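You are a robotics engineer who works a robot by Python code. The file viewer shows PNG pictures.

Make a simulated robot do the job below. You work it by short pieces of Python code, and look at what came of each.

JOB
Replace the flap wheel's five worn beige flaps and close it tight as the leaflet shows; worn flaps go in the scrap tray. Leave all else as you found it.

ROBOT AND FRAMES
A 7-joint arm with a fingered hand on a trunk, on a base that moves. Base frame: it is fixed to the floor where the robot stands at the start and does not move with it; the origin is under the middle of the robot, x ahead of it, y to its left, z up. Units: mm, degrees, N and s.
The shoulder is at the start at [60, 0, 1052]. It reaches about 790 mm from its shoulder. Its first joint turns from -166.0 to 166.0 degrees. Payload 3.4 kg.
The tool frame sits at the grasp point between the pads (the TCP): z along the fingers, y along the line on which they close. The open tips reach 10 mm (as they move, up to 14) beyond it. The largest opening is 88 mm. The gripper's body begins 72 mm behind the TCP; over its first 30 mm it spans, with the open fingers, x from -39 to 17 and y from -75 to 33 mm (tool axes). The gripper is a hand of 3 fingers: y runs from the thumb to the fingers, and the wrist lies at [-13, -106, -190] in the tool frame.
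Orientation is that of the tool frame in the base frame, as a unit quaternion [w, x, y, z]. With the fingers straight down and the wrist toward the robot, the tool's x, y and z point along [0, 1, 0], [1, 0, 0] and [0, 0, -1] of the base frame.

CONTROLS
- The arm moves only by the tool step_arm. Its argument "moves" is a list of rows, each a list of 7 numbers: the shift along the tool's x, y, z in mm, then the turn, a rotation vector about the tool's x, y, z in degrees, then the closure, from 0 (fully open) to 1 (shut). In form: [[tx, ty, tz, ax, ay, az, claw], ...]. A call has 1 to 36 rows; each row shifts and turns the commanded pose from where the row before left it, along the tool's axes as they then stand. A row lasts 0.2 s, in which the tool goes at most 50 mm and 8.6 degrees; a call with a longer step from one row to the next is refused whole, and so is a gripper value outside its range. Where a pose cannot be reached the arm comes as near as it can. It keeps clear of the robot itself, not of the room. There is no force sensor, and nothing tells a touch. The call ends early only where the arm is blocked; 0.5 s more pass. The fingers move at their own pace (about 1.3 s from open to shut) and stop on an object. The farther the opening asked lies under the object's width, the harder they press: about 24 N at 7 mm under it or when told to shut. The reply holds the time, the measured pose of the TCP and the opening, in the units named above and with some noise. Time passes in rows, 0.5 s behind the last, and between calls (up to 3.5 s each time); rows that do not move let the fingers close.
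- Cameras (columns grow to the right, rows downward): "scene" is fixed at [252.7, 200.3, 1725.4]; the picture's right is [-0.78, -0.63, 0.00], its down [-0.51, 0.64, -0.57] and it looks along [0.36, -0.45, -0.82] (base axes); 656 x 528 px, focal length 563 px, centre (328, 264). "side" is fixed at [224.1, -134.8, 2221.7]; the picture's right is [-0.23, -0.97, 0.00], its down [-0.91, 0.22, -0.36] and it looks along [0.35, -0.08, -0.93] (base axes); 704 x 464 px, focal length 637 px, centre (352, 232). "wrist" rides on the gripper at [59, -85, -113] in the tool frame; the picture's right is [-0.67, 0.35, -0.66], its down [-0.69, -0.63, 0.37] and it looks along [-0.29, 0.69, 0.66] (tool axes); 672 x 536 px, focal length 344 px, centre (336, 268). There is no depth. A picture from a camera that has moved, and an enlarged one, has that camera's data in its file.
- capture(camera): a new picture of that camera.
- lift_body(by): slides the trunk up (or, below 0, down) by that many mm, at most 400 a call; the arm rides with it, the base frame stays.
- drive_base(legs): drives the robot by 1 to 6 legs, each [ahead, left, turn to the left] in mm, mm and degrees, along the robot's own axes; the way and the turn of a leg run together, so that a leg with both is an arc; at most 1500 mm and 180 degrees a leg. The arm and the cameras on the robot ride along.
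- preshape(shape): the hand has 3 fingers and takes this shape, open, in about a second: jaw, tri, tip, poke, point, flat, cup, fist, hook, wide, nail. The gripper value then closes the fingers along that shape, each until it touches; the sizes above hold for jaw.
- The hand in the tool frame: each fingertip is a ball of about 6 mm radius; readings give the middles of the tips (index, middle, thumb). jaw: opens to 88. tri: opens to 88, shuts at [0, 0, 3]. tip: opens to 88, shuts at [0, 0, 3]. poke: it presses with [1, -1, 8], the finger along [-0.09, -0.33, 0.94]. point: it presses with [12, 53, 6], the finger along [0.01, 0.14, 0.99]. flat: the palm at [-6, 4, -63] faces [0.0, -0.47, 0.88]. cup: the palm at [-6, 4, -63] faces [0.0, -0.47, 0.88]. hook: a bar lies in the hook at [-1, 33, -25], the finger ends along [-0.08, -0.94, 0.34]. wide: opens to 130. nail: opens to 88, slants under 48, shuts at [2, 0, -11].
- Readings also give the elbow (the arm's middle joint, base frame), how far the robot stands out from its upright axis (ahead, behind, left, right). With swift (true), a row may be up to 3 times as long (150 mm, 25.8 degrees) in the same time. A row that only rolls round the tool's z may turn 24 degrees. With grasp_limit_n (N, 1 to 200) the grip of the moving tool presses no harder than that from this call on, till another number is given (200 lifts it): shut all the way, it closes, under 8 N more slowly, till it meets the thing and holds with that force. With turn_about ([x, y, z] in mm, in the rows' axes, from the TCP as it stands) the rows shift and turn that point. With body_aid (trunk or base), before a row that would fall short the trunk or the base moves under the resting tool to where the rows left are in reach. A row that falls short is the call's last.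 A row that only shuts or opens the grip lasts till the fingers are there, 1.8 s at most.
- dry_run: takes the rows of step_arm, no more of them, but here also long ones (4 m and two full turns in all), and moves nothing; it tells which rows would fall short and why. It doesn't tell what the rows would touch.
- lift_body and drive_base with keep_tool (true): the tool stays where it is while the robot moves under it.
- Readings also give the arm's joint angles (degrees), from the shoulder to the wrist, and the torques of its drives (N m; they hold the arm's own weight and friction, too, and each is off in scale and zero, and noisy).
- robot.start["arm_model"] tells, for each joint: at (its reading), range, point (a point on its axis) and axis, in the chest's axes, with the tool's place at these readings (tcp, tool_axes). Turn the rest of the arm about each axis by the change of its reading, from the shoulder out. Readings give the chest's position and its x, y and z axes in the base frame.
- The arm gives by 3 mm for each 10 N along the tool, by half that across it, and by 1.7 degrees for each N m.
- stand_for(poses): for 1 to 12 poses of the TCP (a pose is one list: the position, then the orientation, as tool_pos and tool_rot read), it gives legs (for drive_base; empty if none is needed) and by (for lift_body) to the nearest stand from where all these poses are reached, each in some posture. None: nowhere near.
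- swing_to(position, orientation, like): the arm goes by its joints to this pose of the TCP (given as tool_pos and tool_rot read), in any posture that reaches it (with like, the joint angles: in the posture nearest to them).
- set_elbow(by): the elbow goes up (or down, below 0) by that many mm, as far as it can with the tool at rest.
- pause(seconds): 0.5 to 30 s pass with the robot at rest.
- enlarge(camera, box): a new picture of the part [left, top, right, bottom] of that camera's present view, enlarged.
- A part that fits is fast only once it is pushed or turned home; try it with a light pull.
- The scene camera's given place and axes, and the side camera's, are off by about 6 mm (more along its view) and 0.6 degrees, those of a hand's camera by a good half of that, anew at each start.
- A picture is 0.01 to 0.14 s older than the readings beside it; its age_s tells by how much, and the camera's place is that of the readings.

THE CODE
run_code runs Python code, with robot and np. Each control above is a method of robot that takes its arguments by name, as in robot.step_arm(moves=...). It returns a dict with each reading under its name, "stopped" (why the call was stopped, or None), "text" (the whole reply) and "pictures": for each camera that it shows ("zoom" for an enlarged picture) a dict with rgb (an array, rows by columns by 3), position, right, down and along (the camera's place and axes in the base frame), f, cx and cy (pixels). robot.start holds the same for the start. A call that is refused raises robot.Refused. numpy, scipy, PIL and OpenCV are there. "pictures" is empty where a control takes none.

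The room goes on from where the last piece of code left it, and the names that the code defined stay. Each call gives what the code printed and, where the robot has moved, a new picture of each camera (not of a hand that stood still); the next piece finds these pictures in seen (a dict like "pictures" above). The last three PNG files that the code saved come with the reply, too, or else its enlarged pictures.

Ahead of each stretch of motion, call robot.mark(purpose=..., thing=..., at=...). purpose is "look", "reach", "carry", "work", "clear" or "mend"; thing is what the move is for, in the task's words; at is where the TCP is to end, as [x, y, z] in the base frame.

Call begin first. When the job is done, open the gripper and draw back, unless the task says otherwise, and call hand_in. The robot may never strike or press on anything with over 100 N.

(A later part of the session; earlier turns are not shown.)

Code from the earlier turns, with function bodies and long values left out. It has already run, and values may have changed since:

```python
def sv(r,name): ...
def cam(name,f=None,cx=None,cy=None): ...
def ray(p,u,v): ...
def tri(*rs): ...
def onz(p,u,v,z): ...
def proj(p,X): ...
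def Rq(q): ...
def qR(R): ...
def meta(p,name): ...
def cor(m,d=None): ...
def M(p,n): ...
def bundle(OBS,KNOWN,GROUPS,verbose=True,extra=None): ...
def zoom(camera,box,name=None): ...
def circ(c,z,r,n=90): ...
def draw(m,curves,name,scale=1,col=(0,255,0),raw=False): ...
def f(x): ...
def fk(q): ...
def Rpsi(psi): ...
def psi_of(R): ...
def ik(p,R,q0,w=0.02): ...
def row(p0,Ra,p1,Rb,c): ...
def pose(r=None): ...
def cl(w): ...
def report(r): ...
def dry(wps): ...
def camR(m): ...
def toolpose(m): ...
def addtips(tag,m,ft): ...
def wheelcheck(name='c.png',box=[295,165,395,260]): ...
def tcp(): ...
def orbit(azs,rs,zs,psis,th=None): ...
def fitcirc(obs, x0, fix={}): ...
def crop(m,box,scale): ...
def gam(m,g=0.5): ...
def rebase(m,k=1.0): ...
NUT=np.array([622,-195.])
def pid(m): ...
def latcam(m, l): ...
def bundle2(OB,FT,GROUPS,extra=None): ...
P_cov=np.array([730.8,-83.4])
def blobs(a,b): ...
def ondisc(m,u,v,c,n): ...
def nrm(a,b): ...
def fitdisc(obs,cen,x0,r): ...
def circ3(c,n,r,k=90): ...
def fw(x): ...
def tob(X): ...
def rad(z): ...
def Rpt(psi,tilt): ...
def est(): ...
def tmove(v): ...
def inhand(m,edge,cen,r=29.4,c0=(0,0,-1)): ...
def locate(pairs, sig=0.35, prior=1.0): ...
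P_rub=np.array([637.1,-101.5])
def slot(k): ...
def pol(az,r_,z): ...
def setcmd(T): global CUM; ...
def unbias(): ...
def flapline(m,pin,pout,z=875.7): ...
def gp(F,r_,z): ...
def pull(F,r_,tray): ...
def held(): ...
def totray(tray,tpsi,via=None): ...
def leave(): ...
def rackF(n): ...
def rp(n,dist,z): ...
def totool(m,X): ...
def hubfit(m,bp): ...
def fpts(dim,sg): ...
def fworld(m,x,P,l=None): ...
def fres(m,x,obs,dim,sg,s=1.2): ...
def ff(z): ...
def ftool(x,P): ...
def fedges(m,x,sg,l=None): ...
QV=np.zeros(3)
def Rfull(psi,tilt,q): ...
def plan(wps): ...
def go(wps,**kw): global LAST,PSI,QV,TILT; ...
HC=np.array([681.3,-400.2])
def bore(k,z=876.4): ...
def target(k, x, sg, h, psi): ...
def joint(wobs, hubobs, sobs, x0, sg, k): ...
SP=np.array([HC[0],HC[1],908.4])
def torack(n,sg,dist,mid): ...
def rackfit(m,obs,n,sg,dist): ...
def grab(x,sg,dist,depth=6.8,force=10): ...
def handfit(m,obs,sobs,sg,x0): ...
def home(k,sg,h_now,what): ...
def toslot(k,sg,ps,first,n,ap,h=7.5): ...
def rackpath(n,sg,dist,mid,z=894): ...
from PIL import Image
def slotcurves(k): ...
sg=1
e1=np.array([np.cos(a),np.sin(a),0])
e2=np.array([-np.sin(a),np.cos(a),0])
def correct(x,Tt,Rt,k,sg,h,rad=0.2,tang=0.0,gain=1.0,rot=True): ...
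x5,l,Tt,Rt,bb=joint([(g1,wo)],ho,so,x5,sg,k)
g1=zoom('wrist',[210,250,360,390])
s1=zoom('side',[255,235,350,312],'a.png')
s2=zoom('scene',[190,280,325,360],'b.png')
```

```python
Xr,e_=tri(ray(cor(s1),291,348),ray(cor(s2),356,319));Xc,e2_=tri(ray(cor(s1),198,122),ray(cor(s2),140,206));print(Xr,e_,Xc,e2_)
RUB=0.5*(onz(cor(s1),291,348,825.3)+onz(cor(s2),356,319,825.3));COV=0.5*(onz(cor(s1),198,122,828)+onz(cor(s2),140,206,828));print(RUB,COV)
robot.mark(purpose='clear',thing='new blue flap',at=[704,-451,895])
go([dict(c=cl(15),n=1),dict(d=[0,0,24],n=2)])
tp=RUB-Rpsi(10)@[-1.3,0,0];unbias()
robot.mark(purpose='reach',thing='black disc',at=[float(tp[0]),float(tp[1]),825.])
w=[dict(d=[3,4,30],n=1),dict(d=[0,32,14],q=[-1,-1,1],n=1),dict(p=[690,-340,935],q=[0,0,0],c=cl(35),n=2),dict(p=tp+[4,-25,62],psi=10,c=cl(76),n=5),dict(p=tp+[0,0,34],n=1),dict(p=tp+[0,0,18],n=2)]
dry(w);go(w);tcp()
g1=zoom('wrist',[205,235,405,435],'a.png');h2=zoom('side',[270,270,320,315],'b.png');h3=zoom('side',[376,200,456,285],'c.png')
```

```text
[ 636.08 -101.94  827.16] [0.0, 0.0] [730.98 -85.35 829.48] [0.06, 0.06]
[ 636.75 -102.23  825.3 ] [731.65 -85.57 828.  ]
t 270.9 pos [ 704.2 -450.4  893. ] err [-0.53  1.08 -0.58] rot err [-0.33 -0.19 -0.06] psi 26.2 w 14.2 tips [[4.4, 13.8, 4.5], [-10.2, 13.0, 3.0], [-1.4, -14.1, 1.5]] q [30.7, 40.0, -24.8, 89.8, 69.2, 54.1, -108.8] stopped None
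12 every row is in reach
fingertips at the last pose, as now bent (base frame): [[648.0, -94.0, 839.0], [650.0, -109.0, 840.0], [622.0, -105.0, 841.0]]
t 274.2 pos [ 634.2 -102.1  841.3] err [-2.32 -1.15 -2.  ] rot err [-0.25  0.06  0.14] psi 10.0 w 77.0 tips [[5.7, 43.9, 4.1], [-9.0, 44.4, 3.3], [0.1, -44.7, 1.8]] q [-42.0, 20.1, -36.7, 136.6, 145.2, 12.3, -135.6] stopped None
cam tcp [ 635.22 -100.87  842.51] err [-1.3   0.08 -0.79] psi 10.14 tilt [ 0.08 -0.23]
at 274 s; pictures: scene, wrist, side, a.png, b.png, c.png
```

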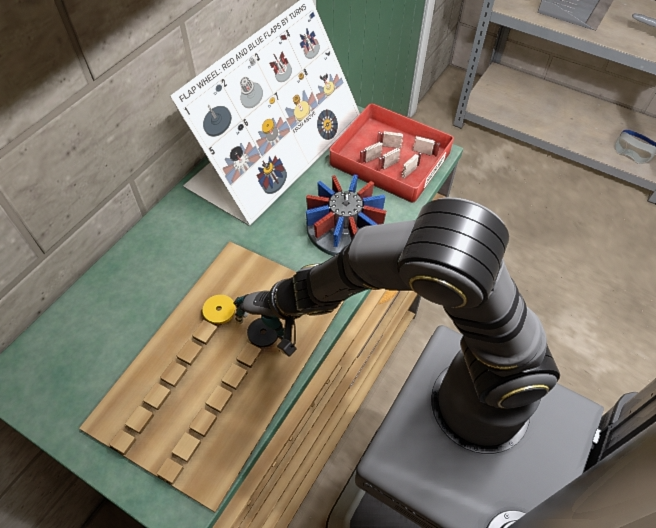

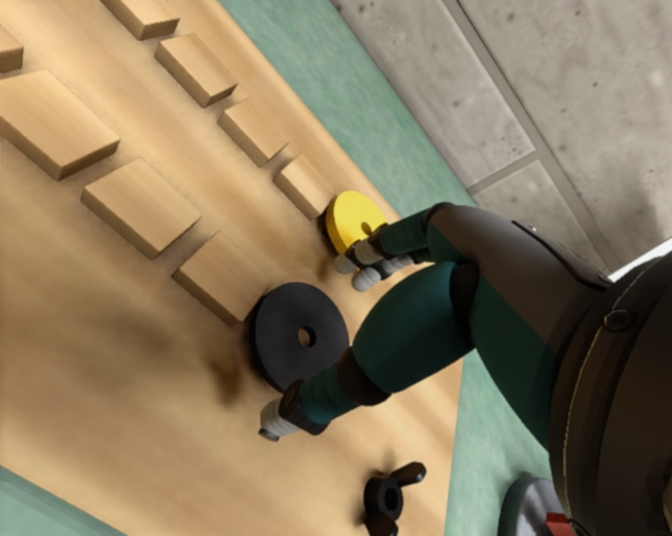

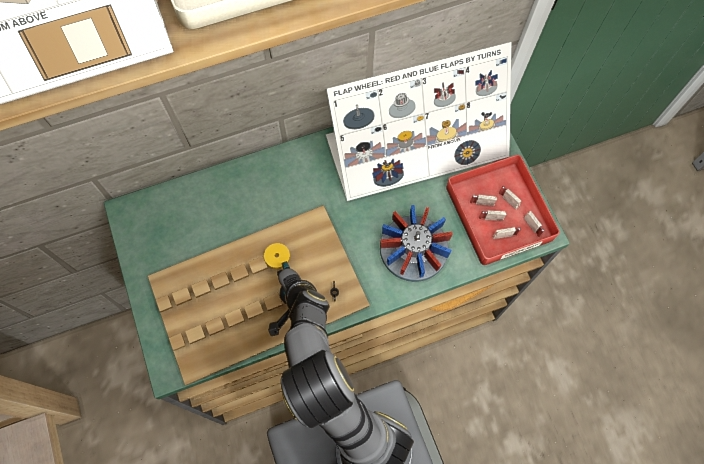

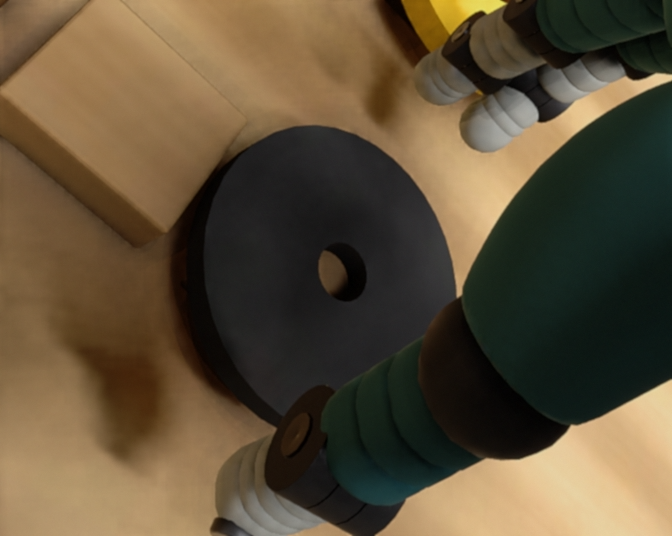

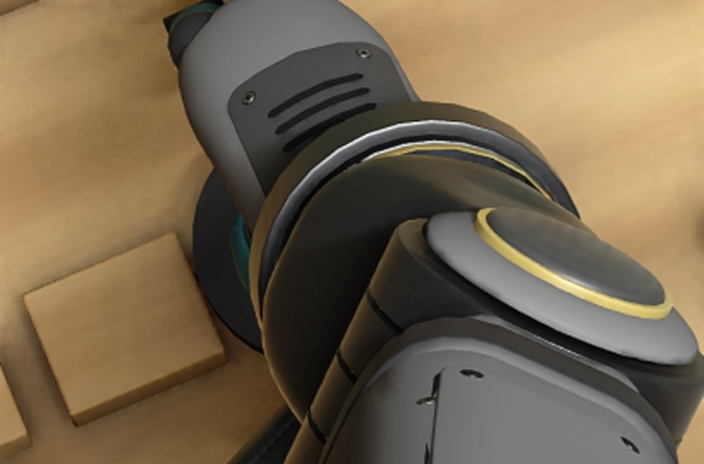

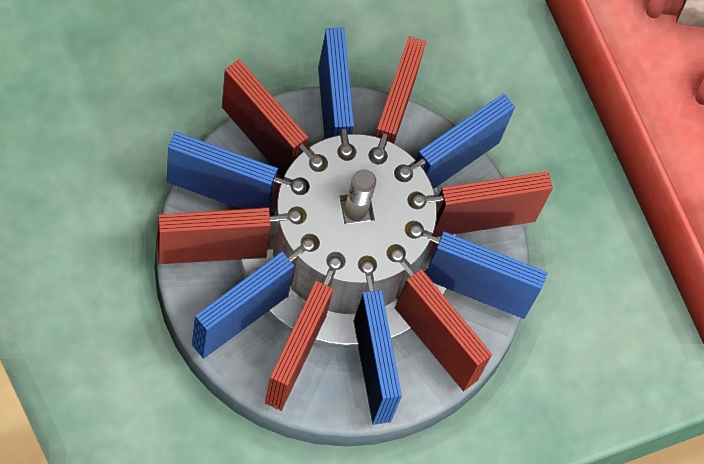

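```python
Image.fromarray(gam(g1,0.55)['rgb']).save('a.png')
edge=[(315,125),(204,250),(455,280),(400,165),(225,345),(240,155),(275,408),(440,218)]
inhand(g1,edge,(342,272),r=28.6,c0=(-1,0,16))
X,e_=tri(ray(cor(s1),291,348),ray(cor(s2),356,319),ray(cor(g1),342,272));print(X,e_,totool(g1,X))
for z in (824,825.3,827): print(z,fitcirc([(g1,edge)],[636,-102,z,28.6],{2:z}),onz(cor(g1),342,272,z))
# block tops and board as a height check
print(onz(cor(g1),165,232,820),onz(cor(s1),233,411,820),tri(ray(cor(g1),246,121),ray(cor(s1),233,411),ray(cor(s2),347,407)),tri(ray(cor(g1),165,232),ray(cor(s1),233,411),ray(cor(s2),347,407)))
print(tri(ray(cor(g1),246,121),ray(cor(s1),205,347),ray(cor(s2),278,373)))
```

```text
in hand [-0.95  0.12 14.79] [ 0.01 -0.01 -1.  ] 0.48
[ 636.16 -102.09  826.68] [0.18, 0.12, 0.25] [-1.3   0.69 15.84]
824 (array([ 638.48, -103.27,  824.  ,   29.7 ]), np.float64(0.57)) [ 637.99 -103.15  824.  ]
825.3 (array([ 637.48, -102.83,  825.3 ,   29.42]), np.float64(0.57)) [ 637.   -102.71  825.3 ]
827 (array([ 636.18, -102.26,  827.  ,   29.05]), np.float64(0.56)) [ 635.7  -102.14  827.  ]
[617.13 -75.14 820.  ] [619.38 -75.84 820.  ] (array([609.18, -69.76, 856.13]), [7.12, 7.68, 7.38]) (array([619.23, -75.95, 816.99]), [0.48, 0.99, 0.96])
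(array([646.57, -70.18, 818.95]), [0.18, 0.28, 0.18])
at 274 s; pictures: a.png
```

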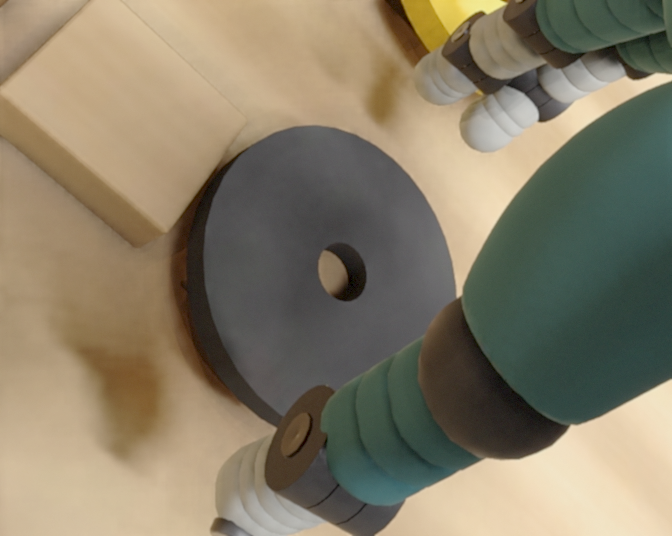

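```python
go([dict(d=tmove([0.2,0.4,15.6]),c=cl(68),n=3)]);tcp()
g1=zoom('wrist',[225,235,405,435]);Image.fromarray(gam(g1,0.55)['rgb']).save('a.png')
T,R=toolpose(g1)
draw(gam(g1,0.55),[circ3(T+R@[-1.2,0,-0.2],R[:,2],28.9),circ3(T+R@[-1.2,0,-0.2],R[:,2],5.6)],'b.png')
```

```text
t 275.3 pos [ 633.7 -101.   828.3] err [-3.18 -0.32  0.6 ] rot err [-0.16 -0.01  0.14] psi 10.0 w 68.0 tips [[5.3, 38.9, 4.4], [-9.2, 41.1, 4.2], [0.6, -38.6, 3.3]] q [-44.4, 24.5, -39.0, 136.3, 145.4, 15.9, -133.3] stopped None
cam tcp [ 635.55 -100.45  828.47] err [-1.33  0.23  0.77] psi 10.04 tilt [ 0.13 -0.19]
at 275 s; pictures: scene, wrist, side, a.png, b.png
```

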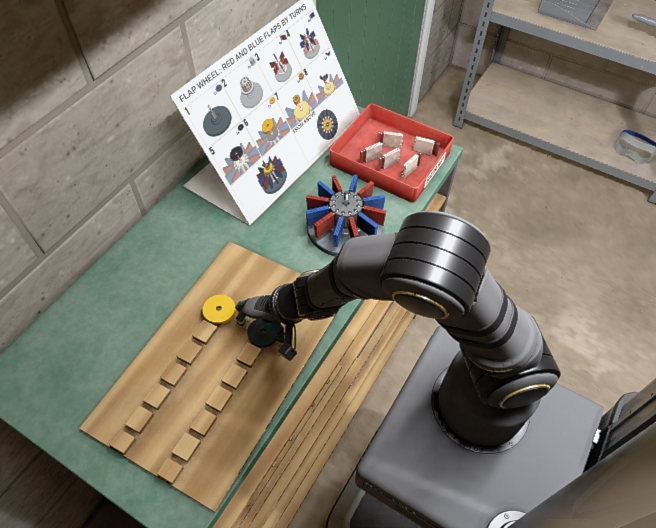

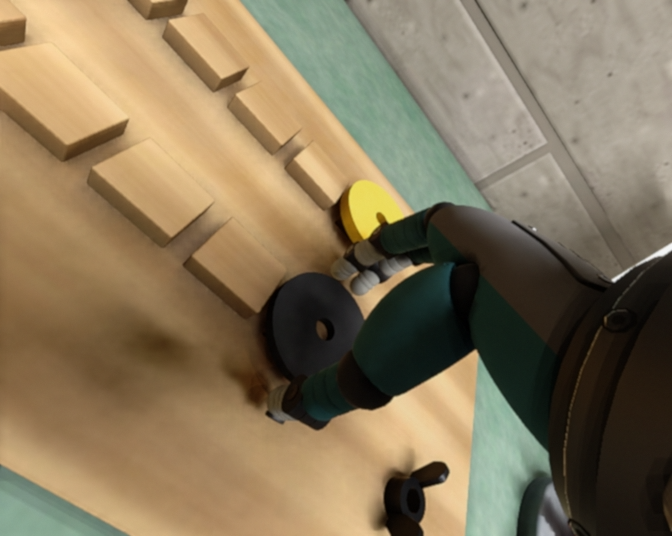

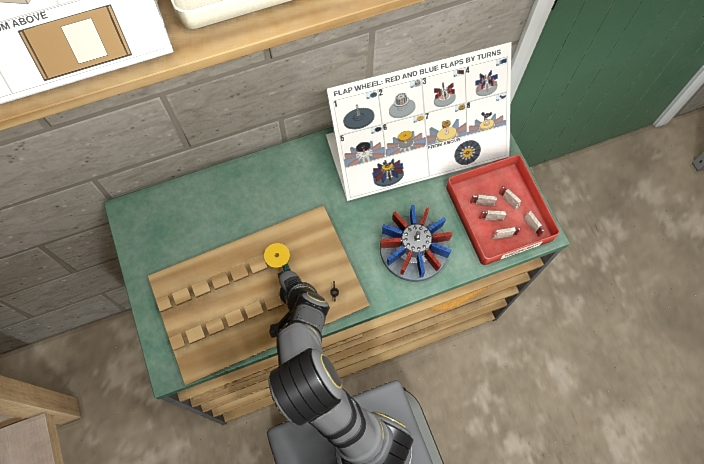

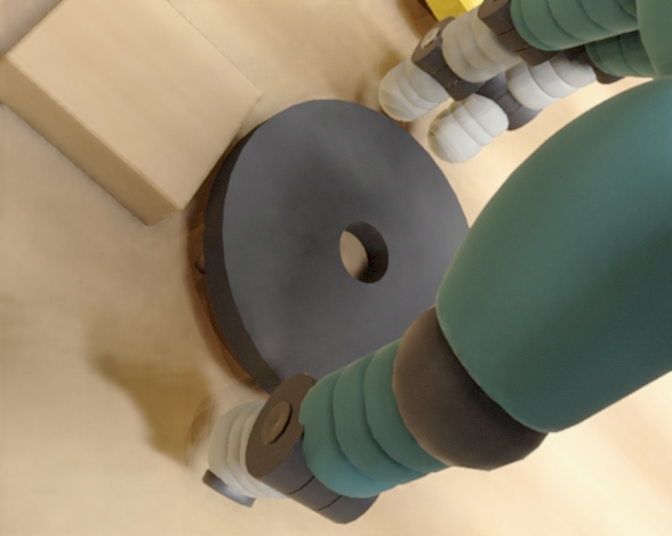

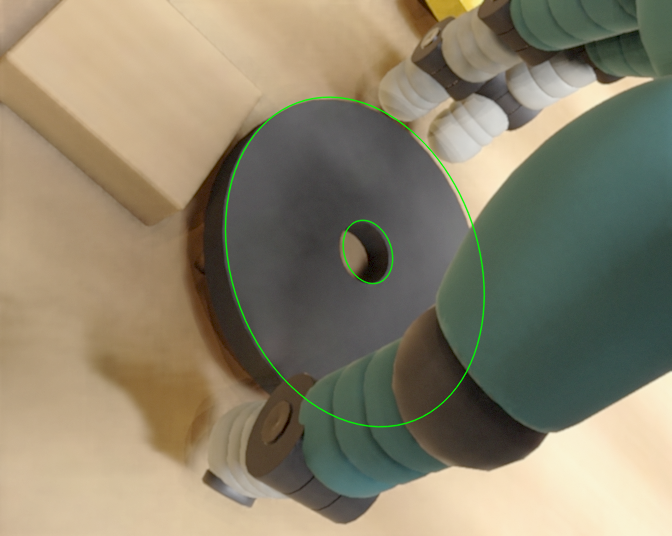

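```python
go([dict(d=[0,0,-0.7],n=1),dict(c=1.0,n=1)],grasp_limit_n=5);tcp()
g1=zoom('wrist',[225,235,405,435]);Image.fromarray(gam(g1,0.55)['rgb']).save('a.png')
T,R=toolpose(g1)
draw(gam(g1,0.55),[circ3(T+R@[-1.2,0,-0.2],R[:,2],28.9),circ3(T+R@[-1.2,0,-0.2],R[:,2],5.6)],'b.png')
h3=zoom('scene',[225,295,305,360],'c.png')
```

```text
t 277.2 pos [ 635.6 -101.   826.4] err [-1.28 -0.32 -0.6 ] rot err [-0.16 -0.01  0.14] psi 10.0 w 50.9 tips [[5.7, 31.7, 4.8], [-8.6, 29.0, 3.1], [-0.1, -32.7, 2.1]] q [-44.3, 24.9, -38.9, 136.2, 145.5, 16.3, -133.3] stopped None
cam tcp [ 634.92 -101.8   826.96] err [-1.96 -1.11 -0.04] psi 10.04 tilt [ 0.17 -0.11]
at 277 s; pictures: scene, wrist, side, a.png, b.png, c.png
```

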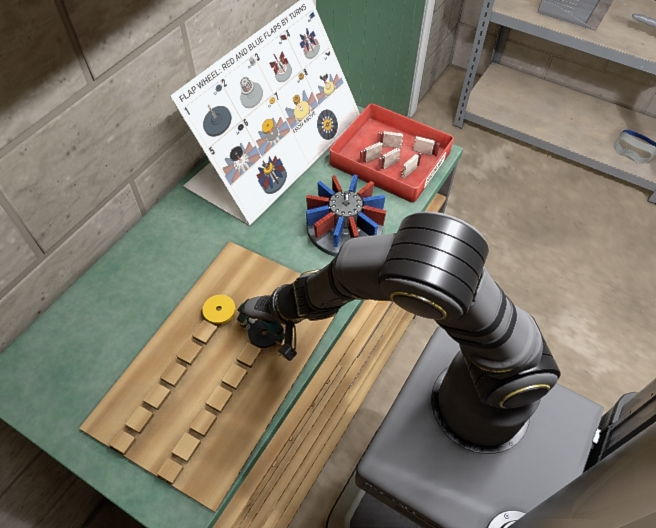

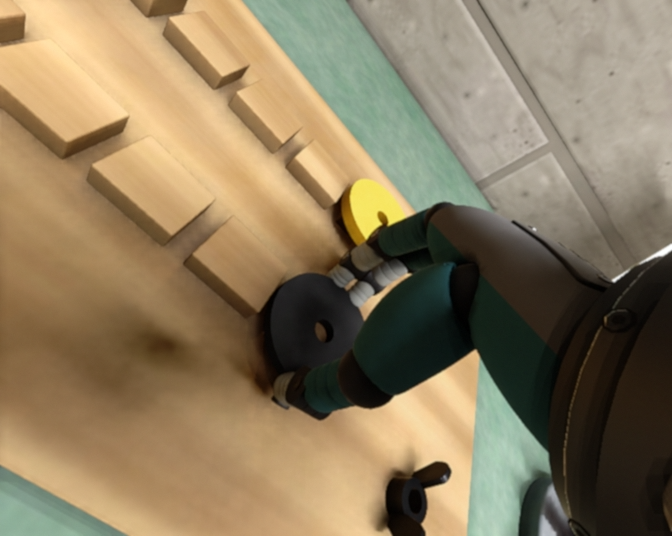

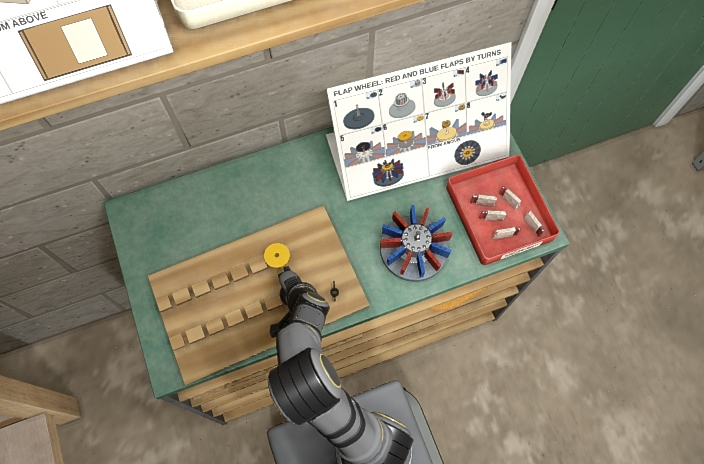

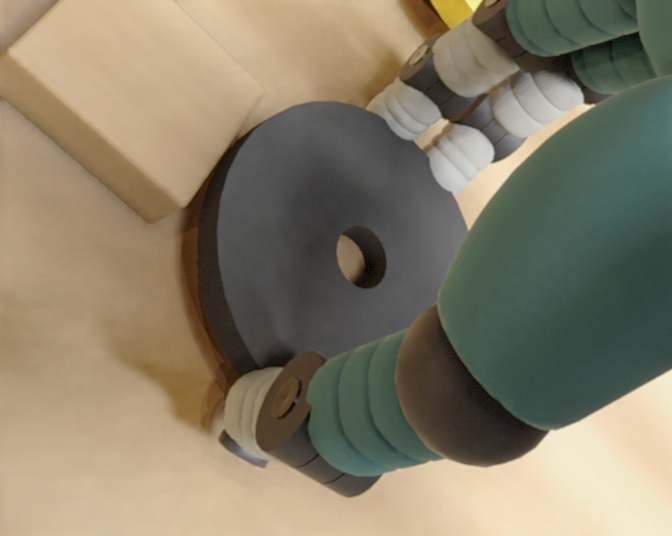

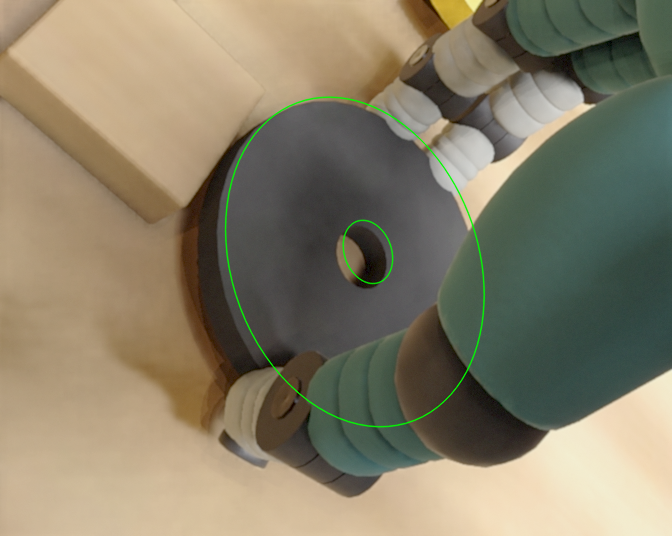

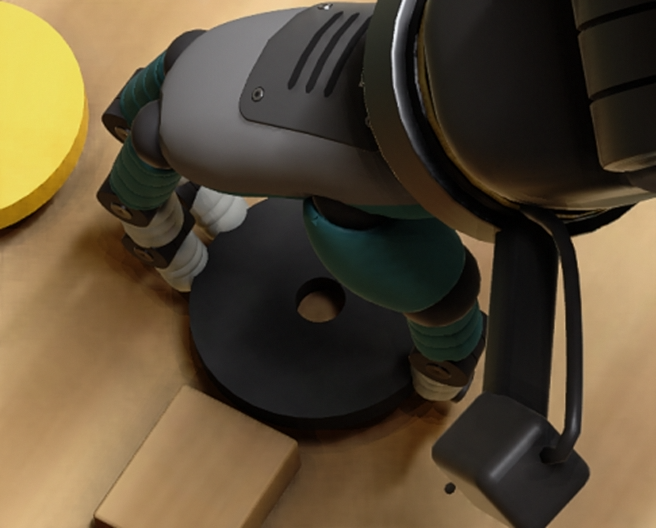

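```python
inhand(g1,[(330,101),(218,225),(240,150),(280,112),(230,300),(252,357),(462,215),(420,146),(380,116)],(361,257),r=28.9,c0=(-1,0,0))
robot.mark(purpose='carry',thing='black disc',at=[681,-400,886])
go([dict(d=[0,0,16],n=2)]);tcp()
g1=zoom('wrist',[225,235,405,435]);Image.fromarray(gam(g1,0.55)['rgb']).save('a.png')
h3=zoom('scene',[225,290,305,355],'c.png')
```

```text
in hand [-0.88 -1.16  0.57] [-0.01 -0.01 -1.  ] 0.42
t 278.2 pos [635.1 -99.4 843.4] err [-1.78  1.28  0.4 ] rot err [-0.25  0.06  0.14] psi 10.0 w 50.9 tips [[3.9, 30.0, 4.4], [-8.6, 29.0, 3.1], [-0.1, -32.7, 2.1]] q [-43.8, 20.5, -38.5, 136.4, 142.5, 12.4, -132.3] stopped None
cam tcp [634.94 -99.04 843.54] err [-1.94  1.64  0.54] psi 10.16 tilt [ 0.09 -0.13]
at 278 s; pictures: scene, wrist, side, a.png, c.png
```

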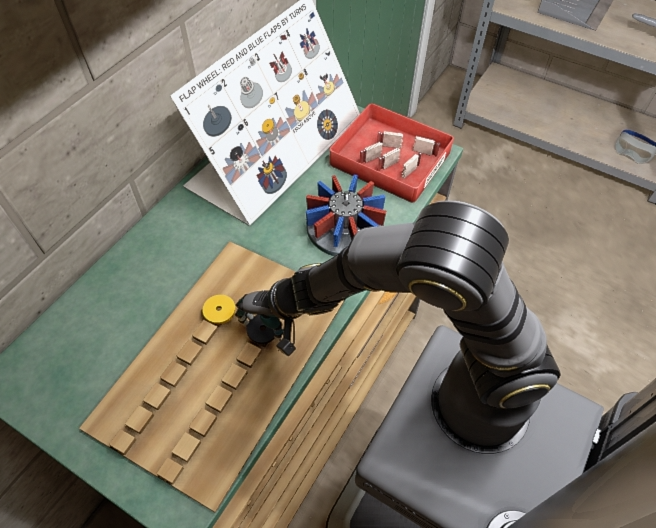

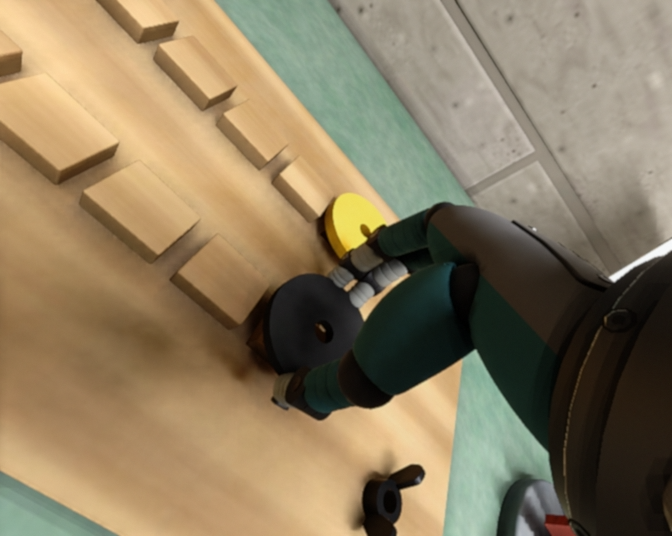

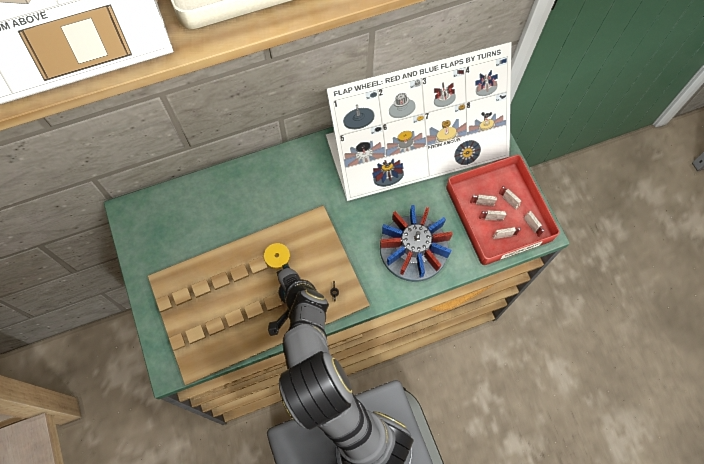

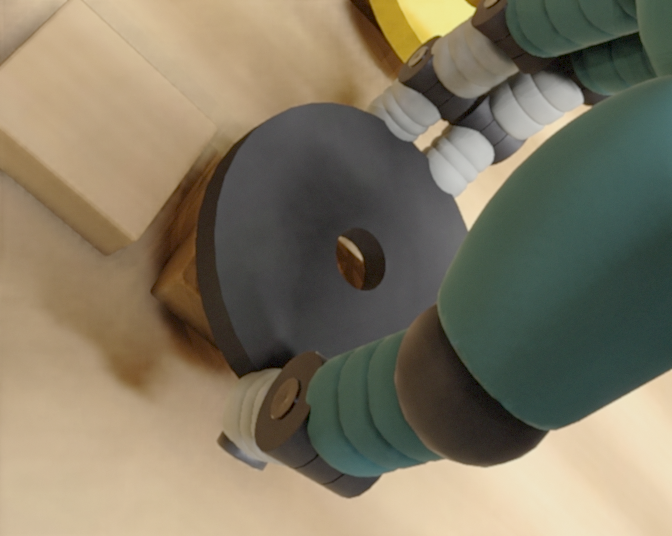

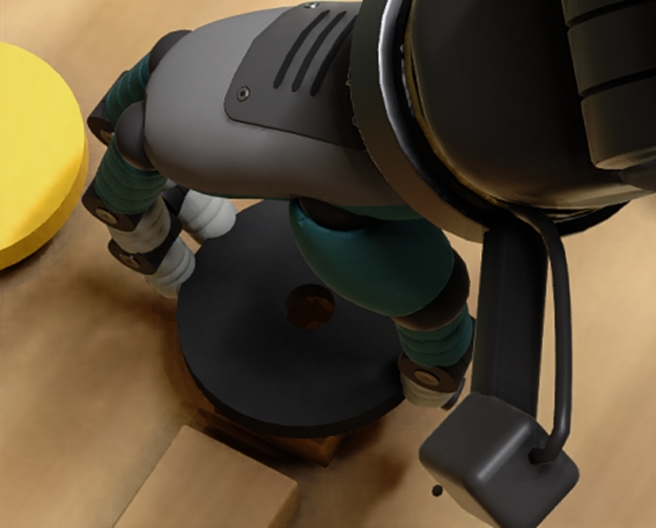

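```python
DC=np.array([-0.8,-1.3,0.9]);psd=62
tp=np.r_[HC[:2],908.4+6+5.5]-Rpsi(psd)@DC;unbias()
w=[dict(d=[0,-12,30],psi=14,n=1),dict(p=[645,-190,915],psi=28,n=2),dict(p=tp+[-8,45,16],psi=psd-4,n=4),dict(p=tp+[0,8,13],psi=psd,n=1),dict(p=tp+[0,0,8],n=1),dict(p=tp,n=2)]
dry(w);go(w);tcp()
g1=zoom('wrist',[225,235,405,435]);Image.fromarray(gam(g1,0.55)['rgb']).save('a.png')
h3=zoom('scene',[318,160,385,225],'c.png');h2=zoom('side',[395,215,440,255],'b.png')
```

```text
11 every row is in reach
fingertips at the last pose, as now bent (base frame): [[690.0, -370.0, 917.0], [701.0, -377.0, 918.0], [664.0, -428.0, 918.0]]
t 280.9 pos [ 679.9 -398.1  920.3] err [-1.3   0.58 -0.5 ] rot err [-0.06 -0.22 -0.02] psi 62.0 w 50.8 tips [[3.9, 30.0, 4.4], [-8.6, 29.0, 3.1], [-0.1, -32.7, 2.1]] q [25.4, 44.1, -30.5, 77.9, 56.9, 82.4, -123.8] stopped None
cam tcp [ 681.44 -397.03  921.02] err [0.24 1.64 0.22] psi 61.99 tilt [ 0.12 -0.09]
at 281 s; pictures: scene, wrist, side, a.png, c.png, b.png
```

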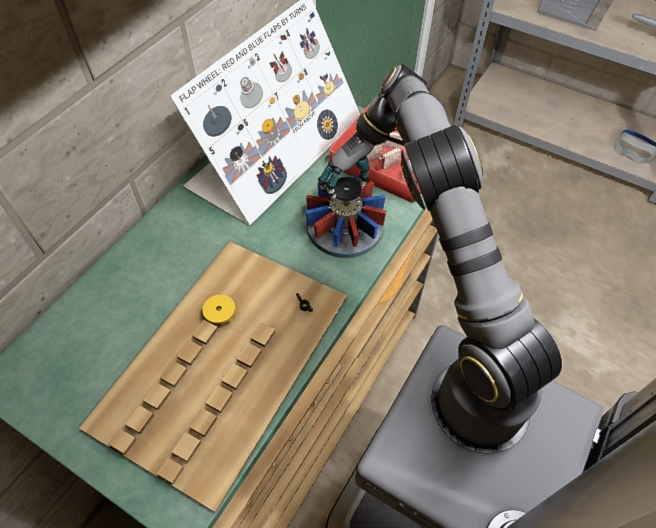

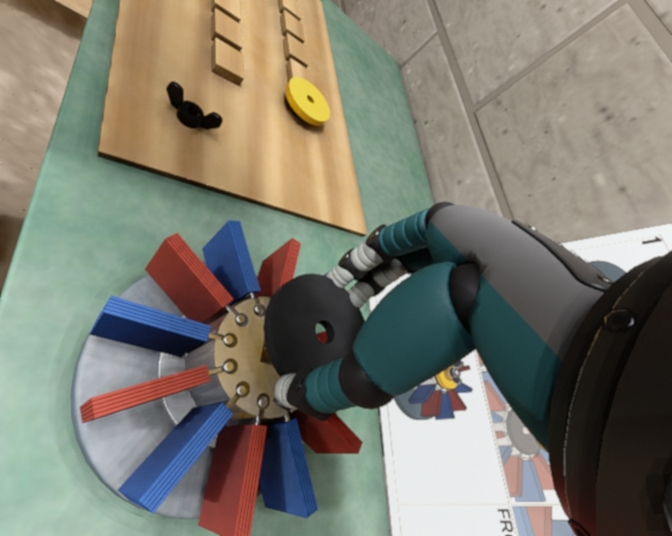

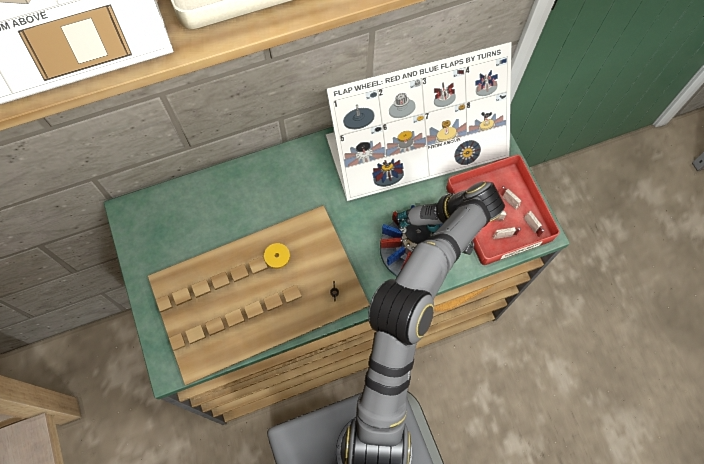

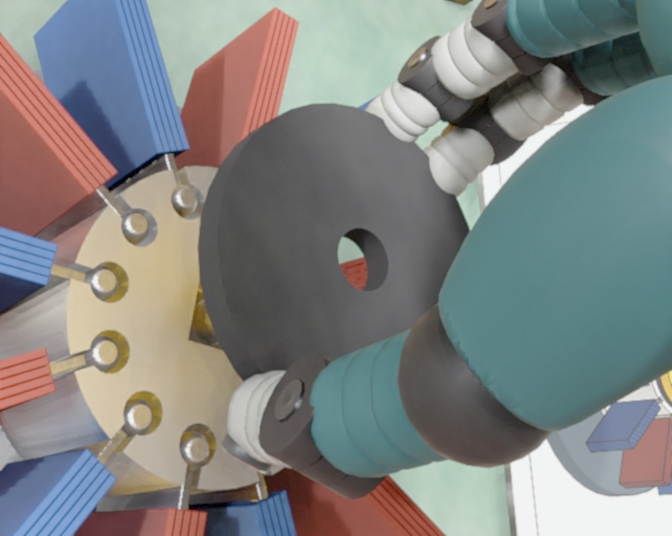

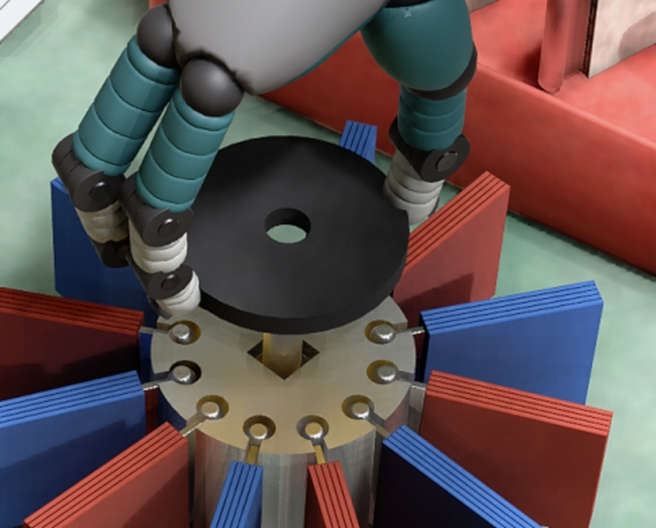

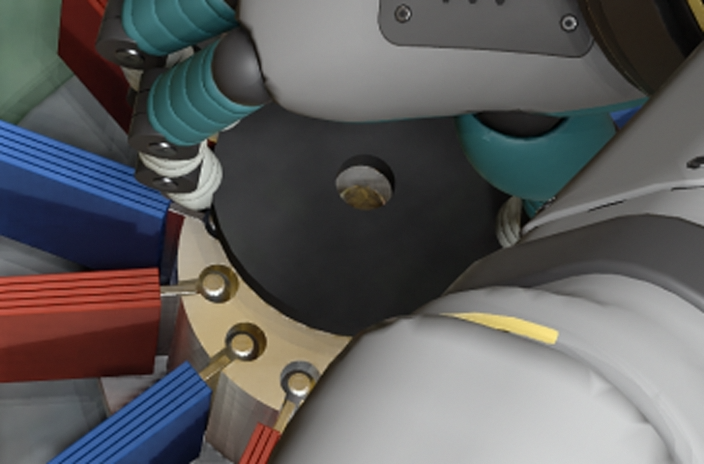

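```python
def nearest_bores(m,pix):
    out=[]
    for p in pix:
        j=int(np.argmin([np.linalg.norm(proj(cor(m),bore(j))-p) for j in range(12)]));out.append((m,bore(j),p))
    return out
def holepos(g,pw,pix,others):
    l=locate(nearest_bores(g,pix));rs=[ray(cor(latcam(g,l)),*pw)]+[ray(cor(m),*p) for m,p in others]
    X,e=tri(*rs);print('hole',X,e,'off axis',X[:2]-SP[:2],'in tool',totool(latcam(g,l),X));return X,l
X,l=holepos(g1,(362,260),[(187,202),(139,228),(109,282),(109,352),(143,413),(198,446)],[(h2,(365,182)),(h3,(288,226))])
print(SP,HC,tri(ray(cor(h2),365,182),ray(cor(h3),288,226)))
inhand(g1,[(330,103),(217,225),(240,152),(282,113),(229,300),(254,360),(462,217),(420,147),(380,117)],(362,260),r=28.9,c0=(-1,0,0))
print(proj(cor(h2),SP))
```

```text
located [ 681.8  -396.92  921.53] shift [ 0.36  0.12  0.51  0.02 -0.02 -0.02] res 0.2076009745368026
hole [ 681.13 -399.51  922.01] [0.1, 0.19, 0.22] off axis [-0.17  0.69] in tool [-0.63 -2.61 -0.47]
[ 681.3 -400.2  908.4] [ 681.3 -400.2] (array([ 681.36, -399.81,  921.39]), [0.13, 0.13])
in hand [-0.93 -1.77  0.14] [-0.01 -0.01 -1.  ] 0.35
[360.54 207.25]
at 281 s; pictures: none, as the robot has not moved
```

```python
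go([dict(d=[0.15,-0.6,-6.2],n=2)]);tcp()
g1=zoom('wrist',[225,235,405,435]);Image.fromarray(gam(g1,0.55)['rgb']).save('a.png')
h3=zoom('scene',[335,178,361,202],'c.png');h2=zoom('side',[409,223,427,239],'b.png');print(proj(cor(h2),SP),proj(cor(h2),SP+[0,0,7]),proj(cor(h3),SP+[0,0,7]))
```

```text
t 281.8 pos [ 679.6 -398.3  915.6] err [-1.75  0.98  1.  ] rot err [-0.06 -0.22 -0.02] psi 62.0 w 50.8 tips [[3.9, 30.0, 4.4], [-8.6, 29.0, 3.1], [-0.1, -32.7, 2.1]] q [25.5, 44.5, -30.2, 78.3, 57.1, 81.8, -124.5] stopped None
cam tcp [ 680.57 -398.21  916.29] err [-0.79  1.07  1.69] psi 61.96 tilt [ 0.17 -0.1 ]
[355.78 261.86] [360.9  243.52] [304.94 260.87]
at 282 s; pictures: scene, wrist, side, a.png, c.png, b.png
```

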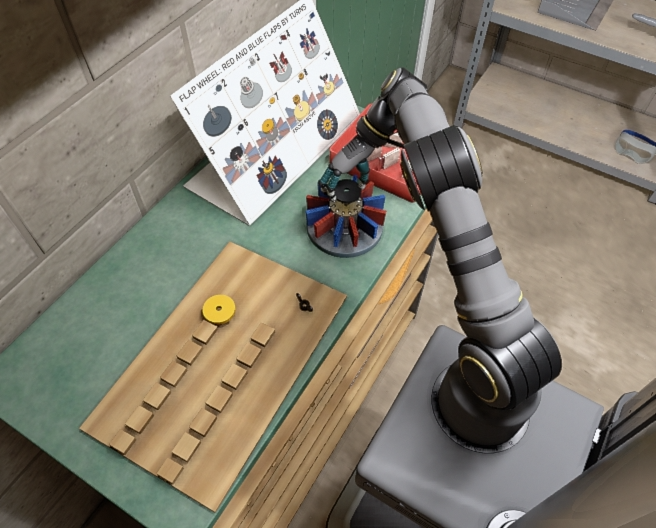

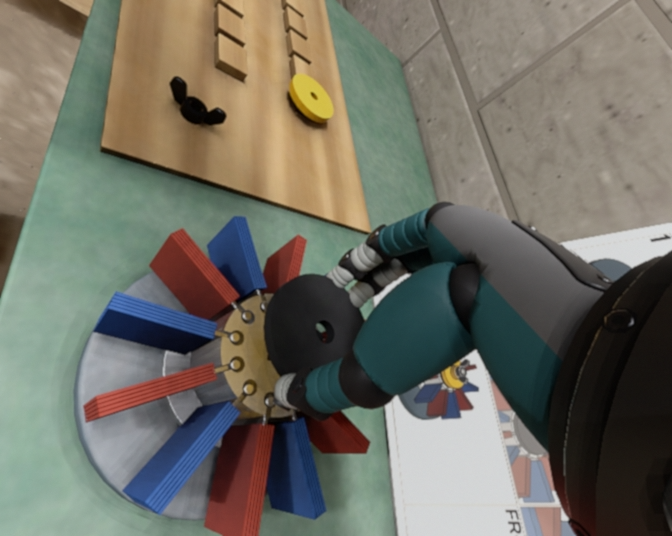

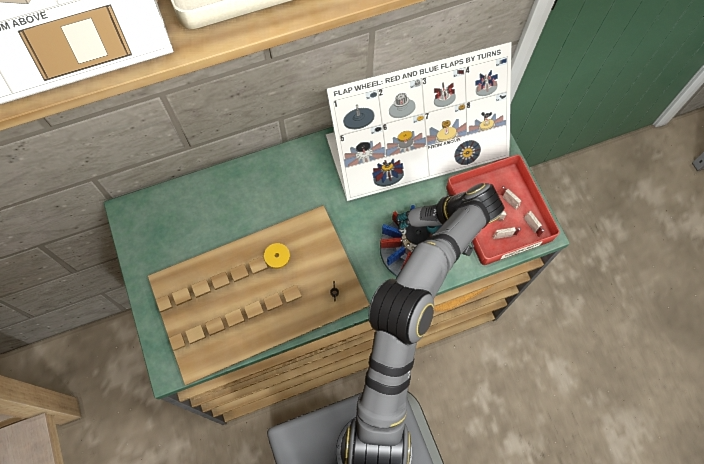

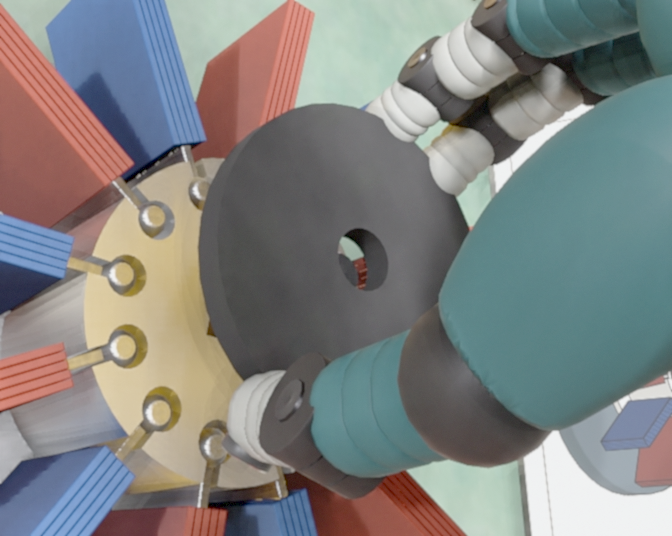

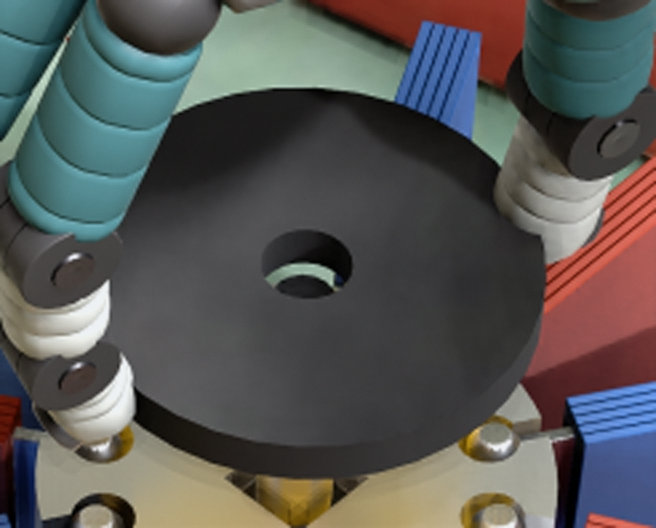

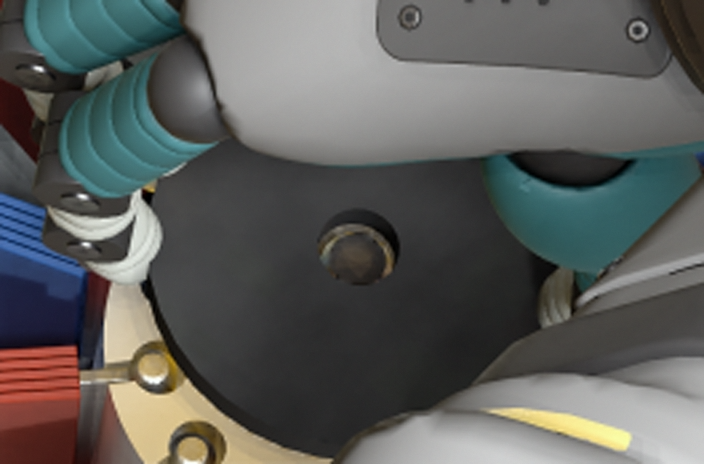

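```python
go([dict(d=[0.6,-0.4,-2.5],n=1),dict(d=[0,0,-10.5],n=3)]);tcp()
g1=zoom('wrist',[225,235,405,435]);Image.fromarray(gam(g1,0.55)['rgb']).save('a.png')
h3=zoom('scene',[335,182,361,206],'c.png');h2=zoom('side',[409,223,427,239],'b.png')
```

```text
t 283.1 pos [ 681.4 -399.   903.2] err [-0.55  0.68  1.6 ] rot err [-0.06 -0.22 -0.02] psi 62.0 w 50.8 tips [[3.9, 30.0, 4.4], [-8.6, 29.0, 3.1], [-0.1, -32.7, 2.1]] q [26.0, 46.0, -29.5, 78.3, 57.6, 80.6, -125.4] stopped None
cam tcp [ 681.08 -396.79  902.46] err [-0.87  2.89  0.86] psi 62.06 tilt [ 0.17 -0.02]
at 283 s; pictures: scene, wrist, side, a.png, c.png, b.png
```

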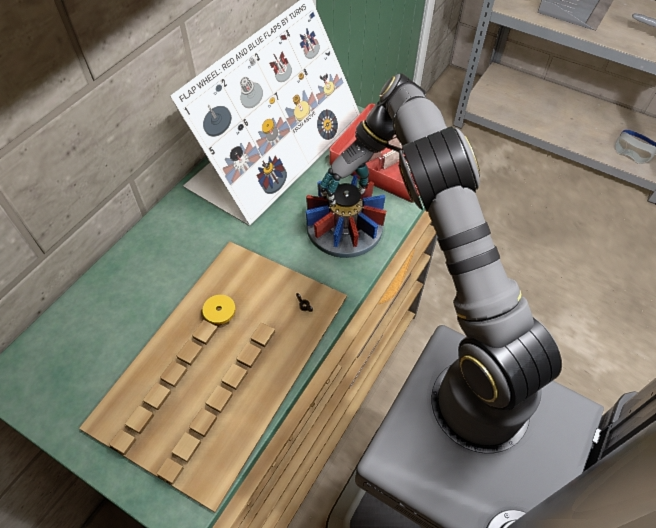

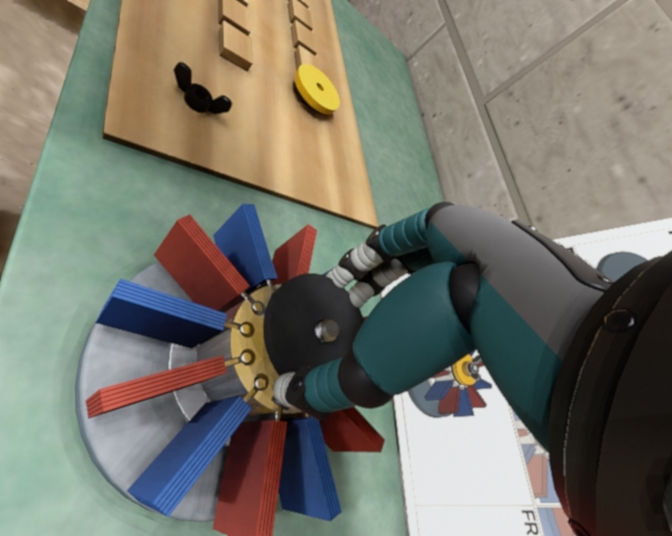

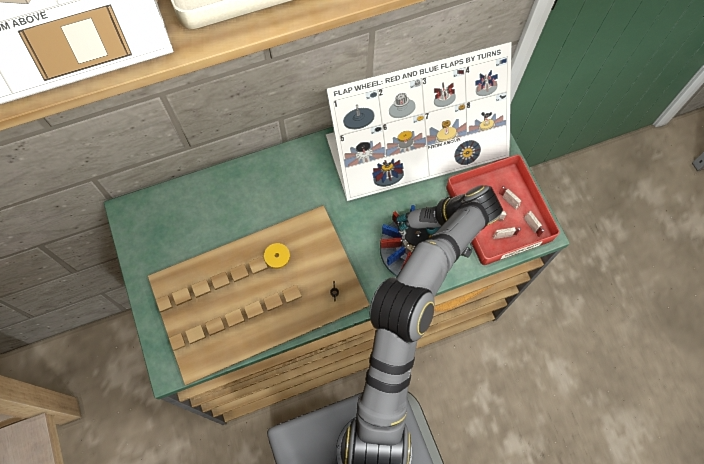

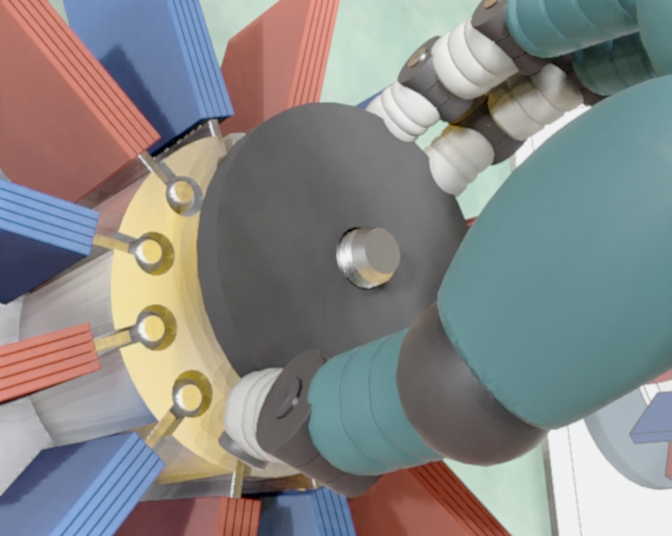

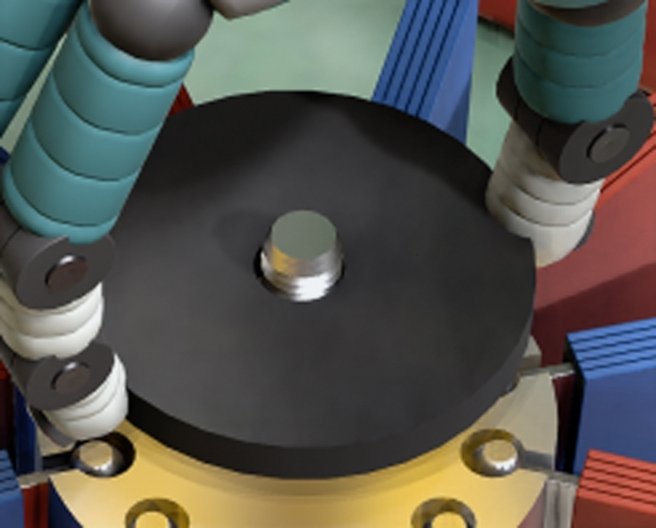

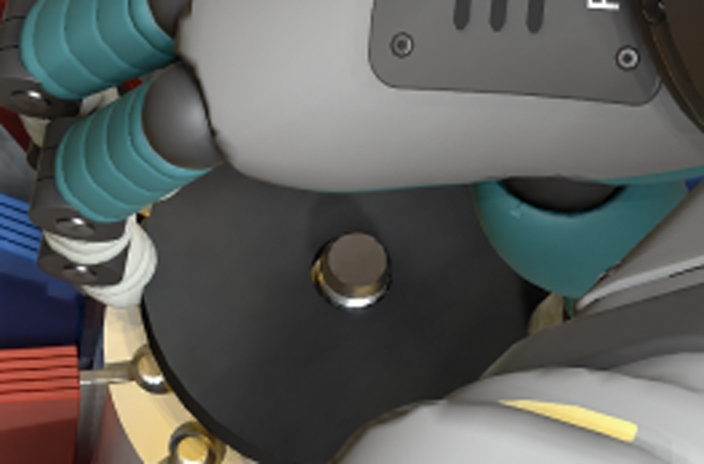

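```python
go([dict(d=[0.1,-0.5,-16],n=3)])
robot.mark(purpose='clear',thing='black disc',at=[682,-400,925])
go([dict(c=cl(70),n=1),dict(d=[0,0,20],n=1),dict(d=[0,0,18],n=1)])
g1=zoom('wrist',[205,235,385,435]);Image.fromarray(gam(g1,0.55)['rgb']).save('a.png')
h3=zoom('scene',[318,168,385,238],'c.png');h2=zoom('side',[398,220,434,256],'b.png')
```

```text
t 284.1 pos [ 681.  -399.1  885.3] err [-1.05  1.08 -0.3 ] rot err [-0.06 -0.22 -0.02] psi 62.0 w 50.8 tips [[3.9, 30.0, 4.4], [-8.6, 29.0, 3.1], [-0.1, -32.7, 2.1]] q [26.5, 47.7, -28.7, 78.8, 58.3, 79.0, -126.9] stopped None
t 286.1 pos [ 683.  -397.1  924.9] err [0.95 3.08 1.3 ] rot err [-0.17 -0.19 -0.02] psi 62.0 w 72.6 tips [[5.1, 40.6, 3.8], [-10.1, 41.2, 3.5], [-1.0, -42.4, 3.1]] q [26.0, 43.7, -29.4, 77.5, 56.1, 82.2, -123.1] stopped None
at 286 s; pictures: scene, wrist, side, a.png, c.png, b.png
```

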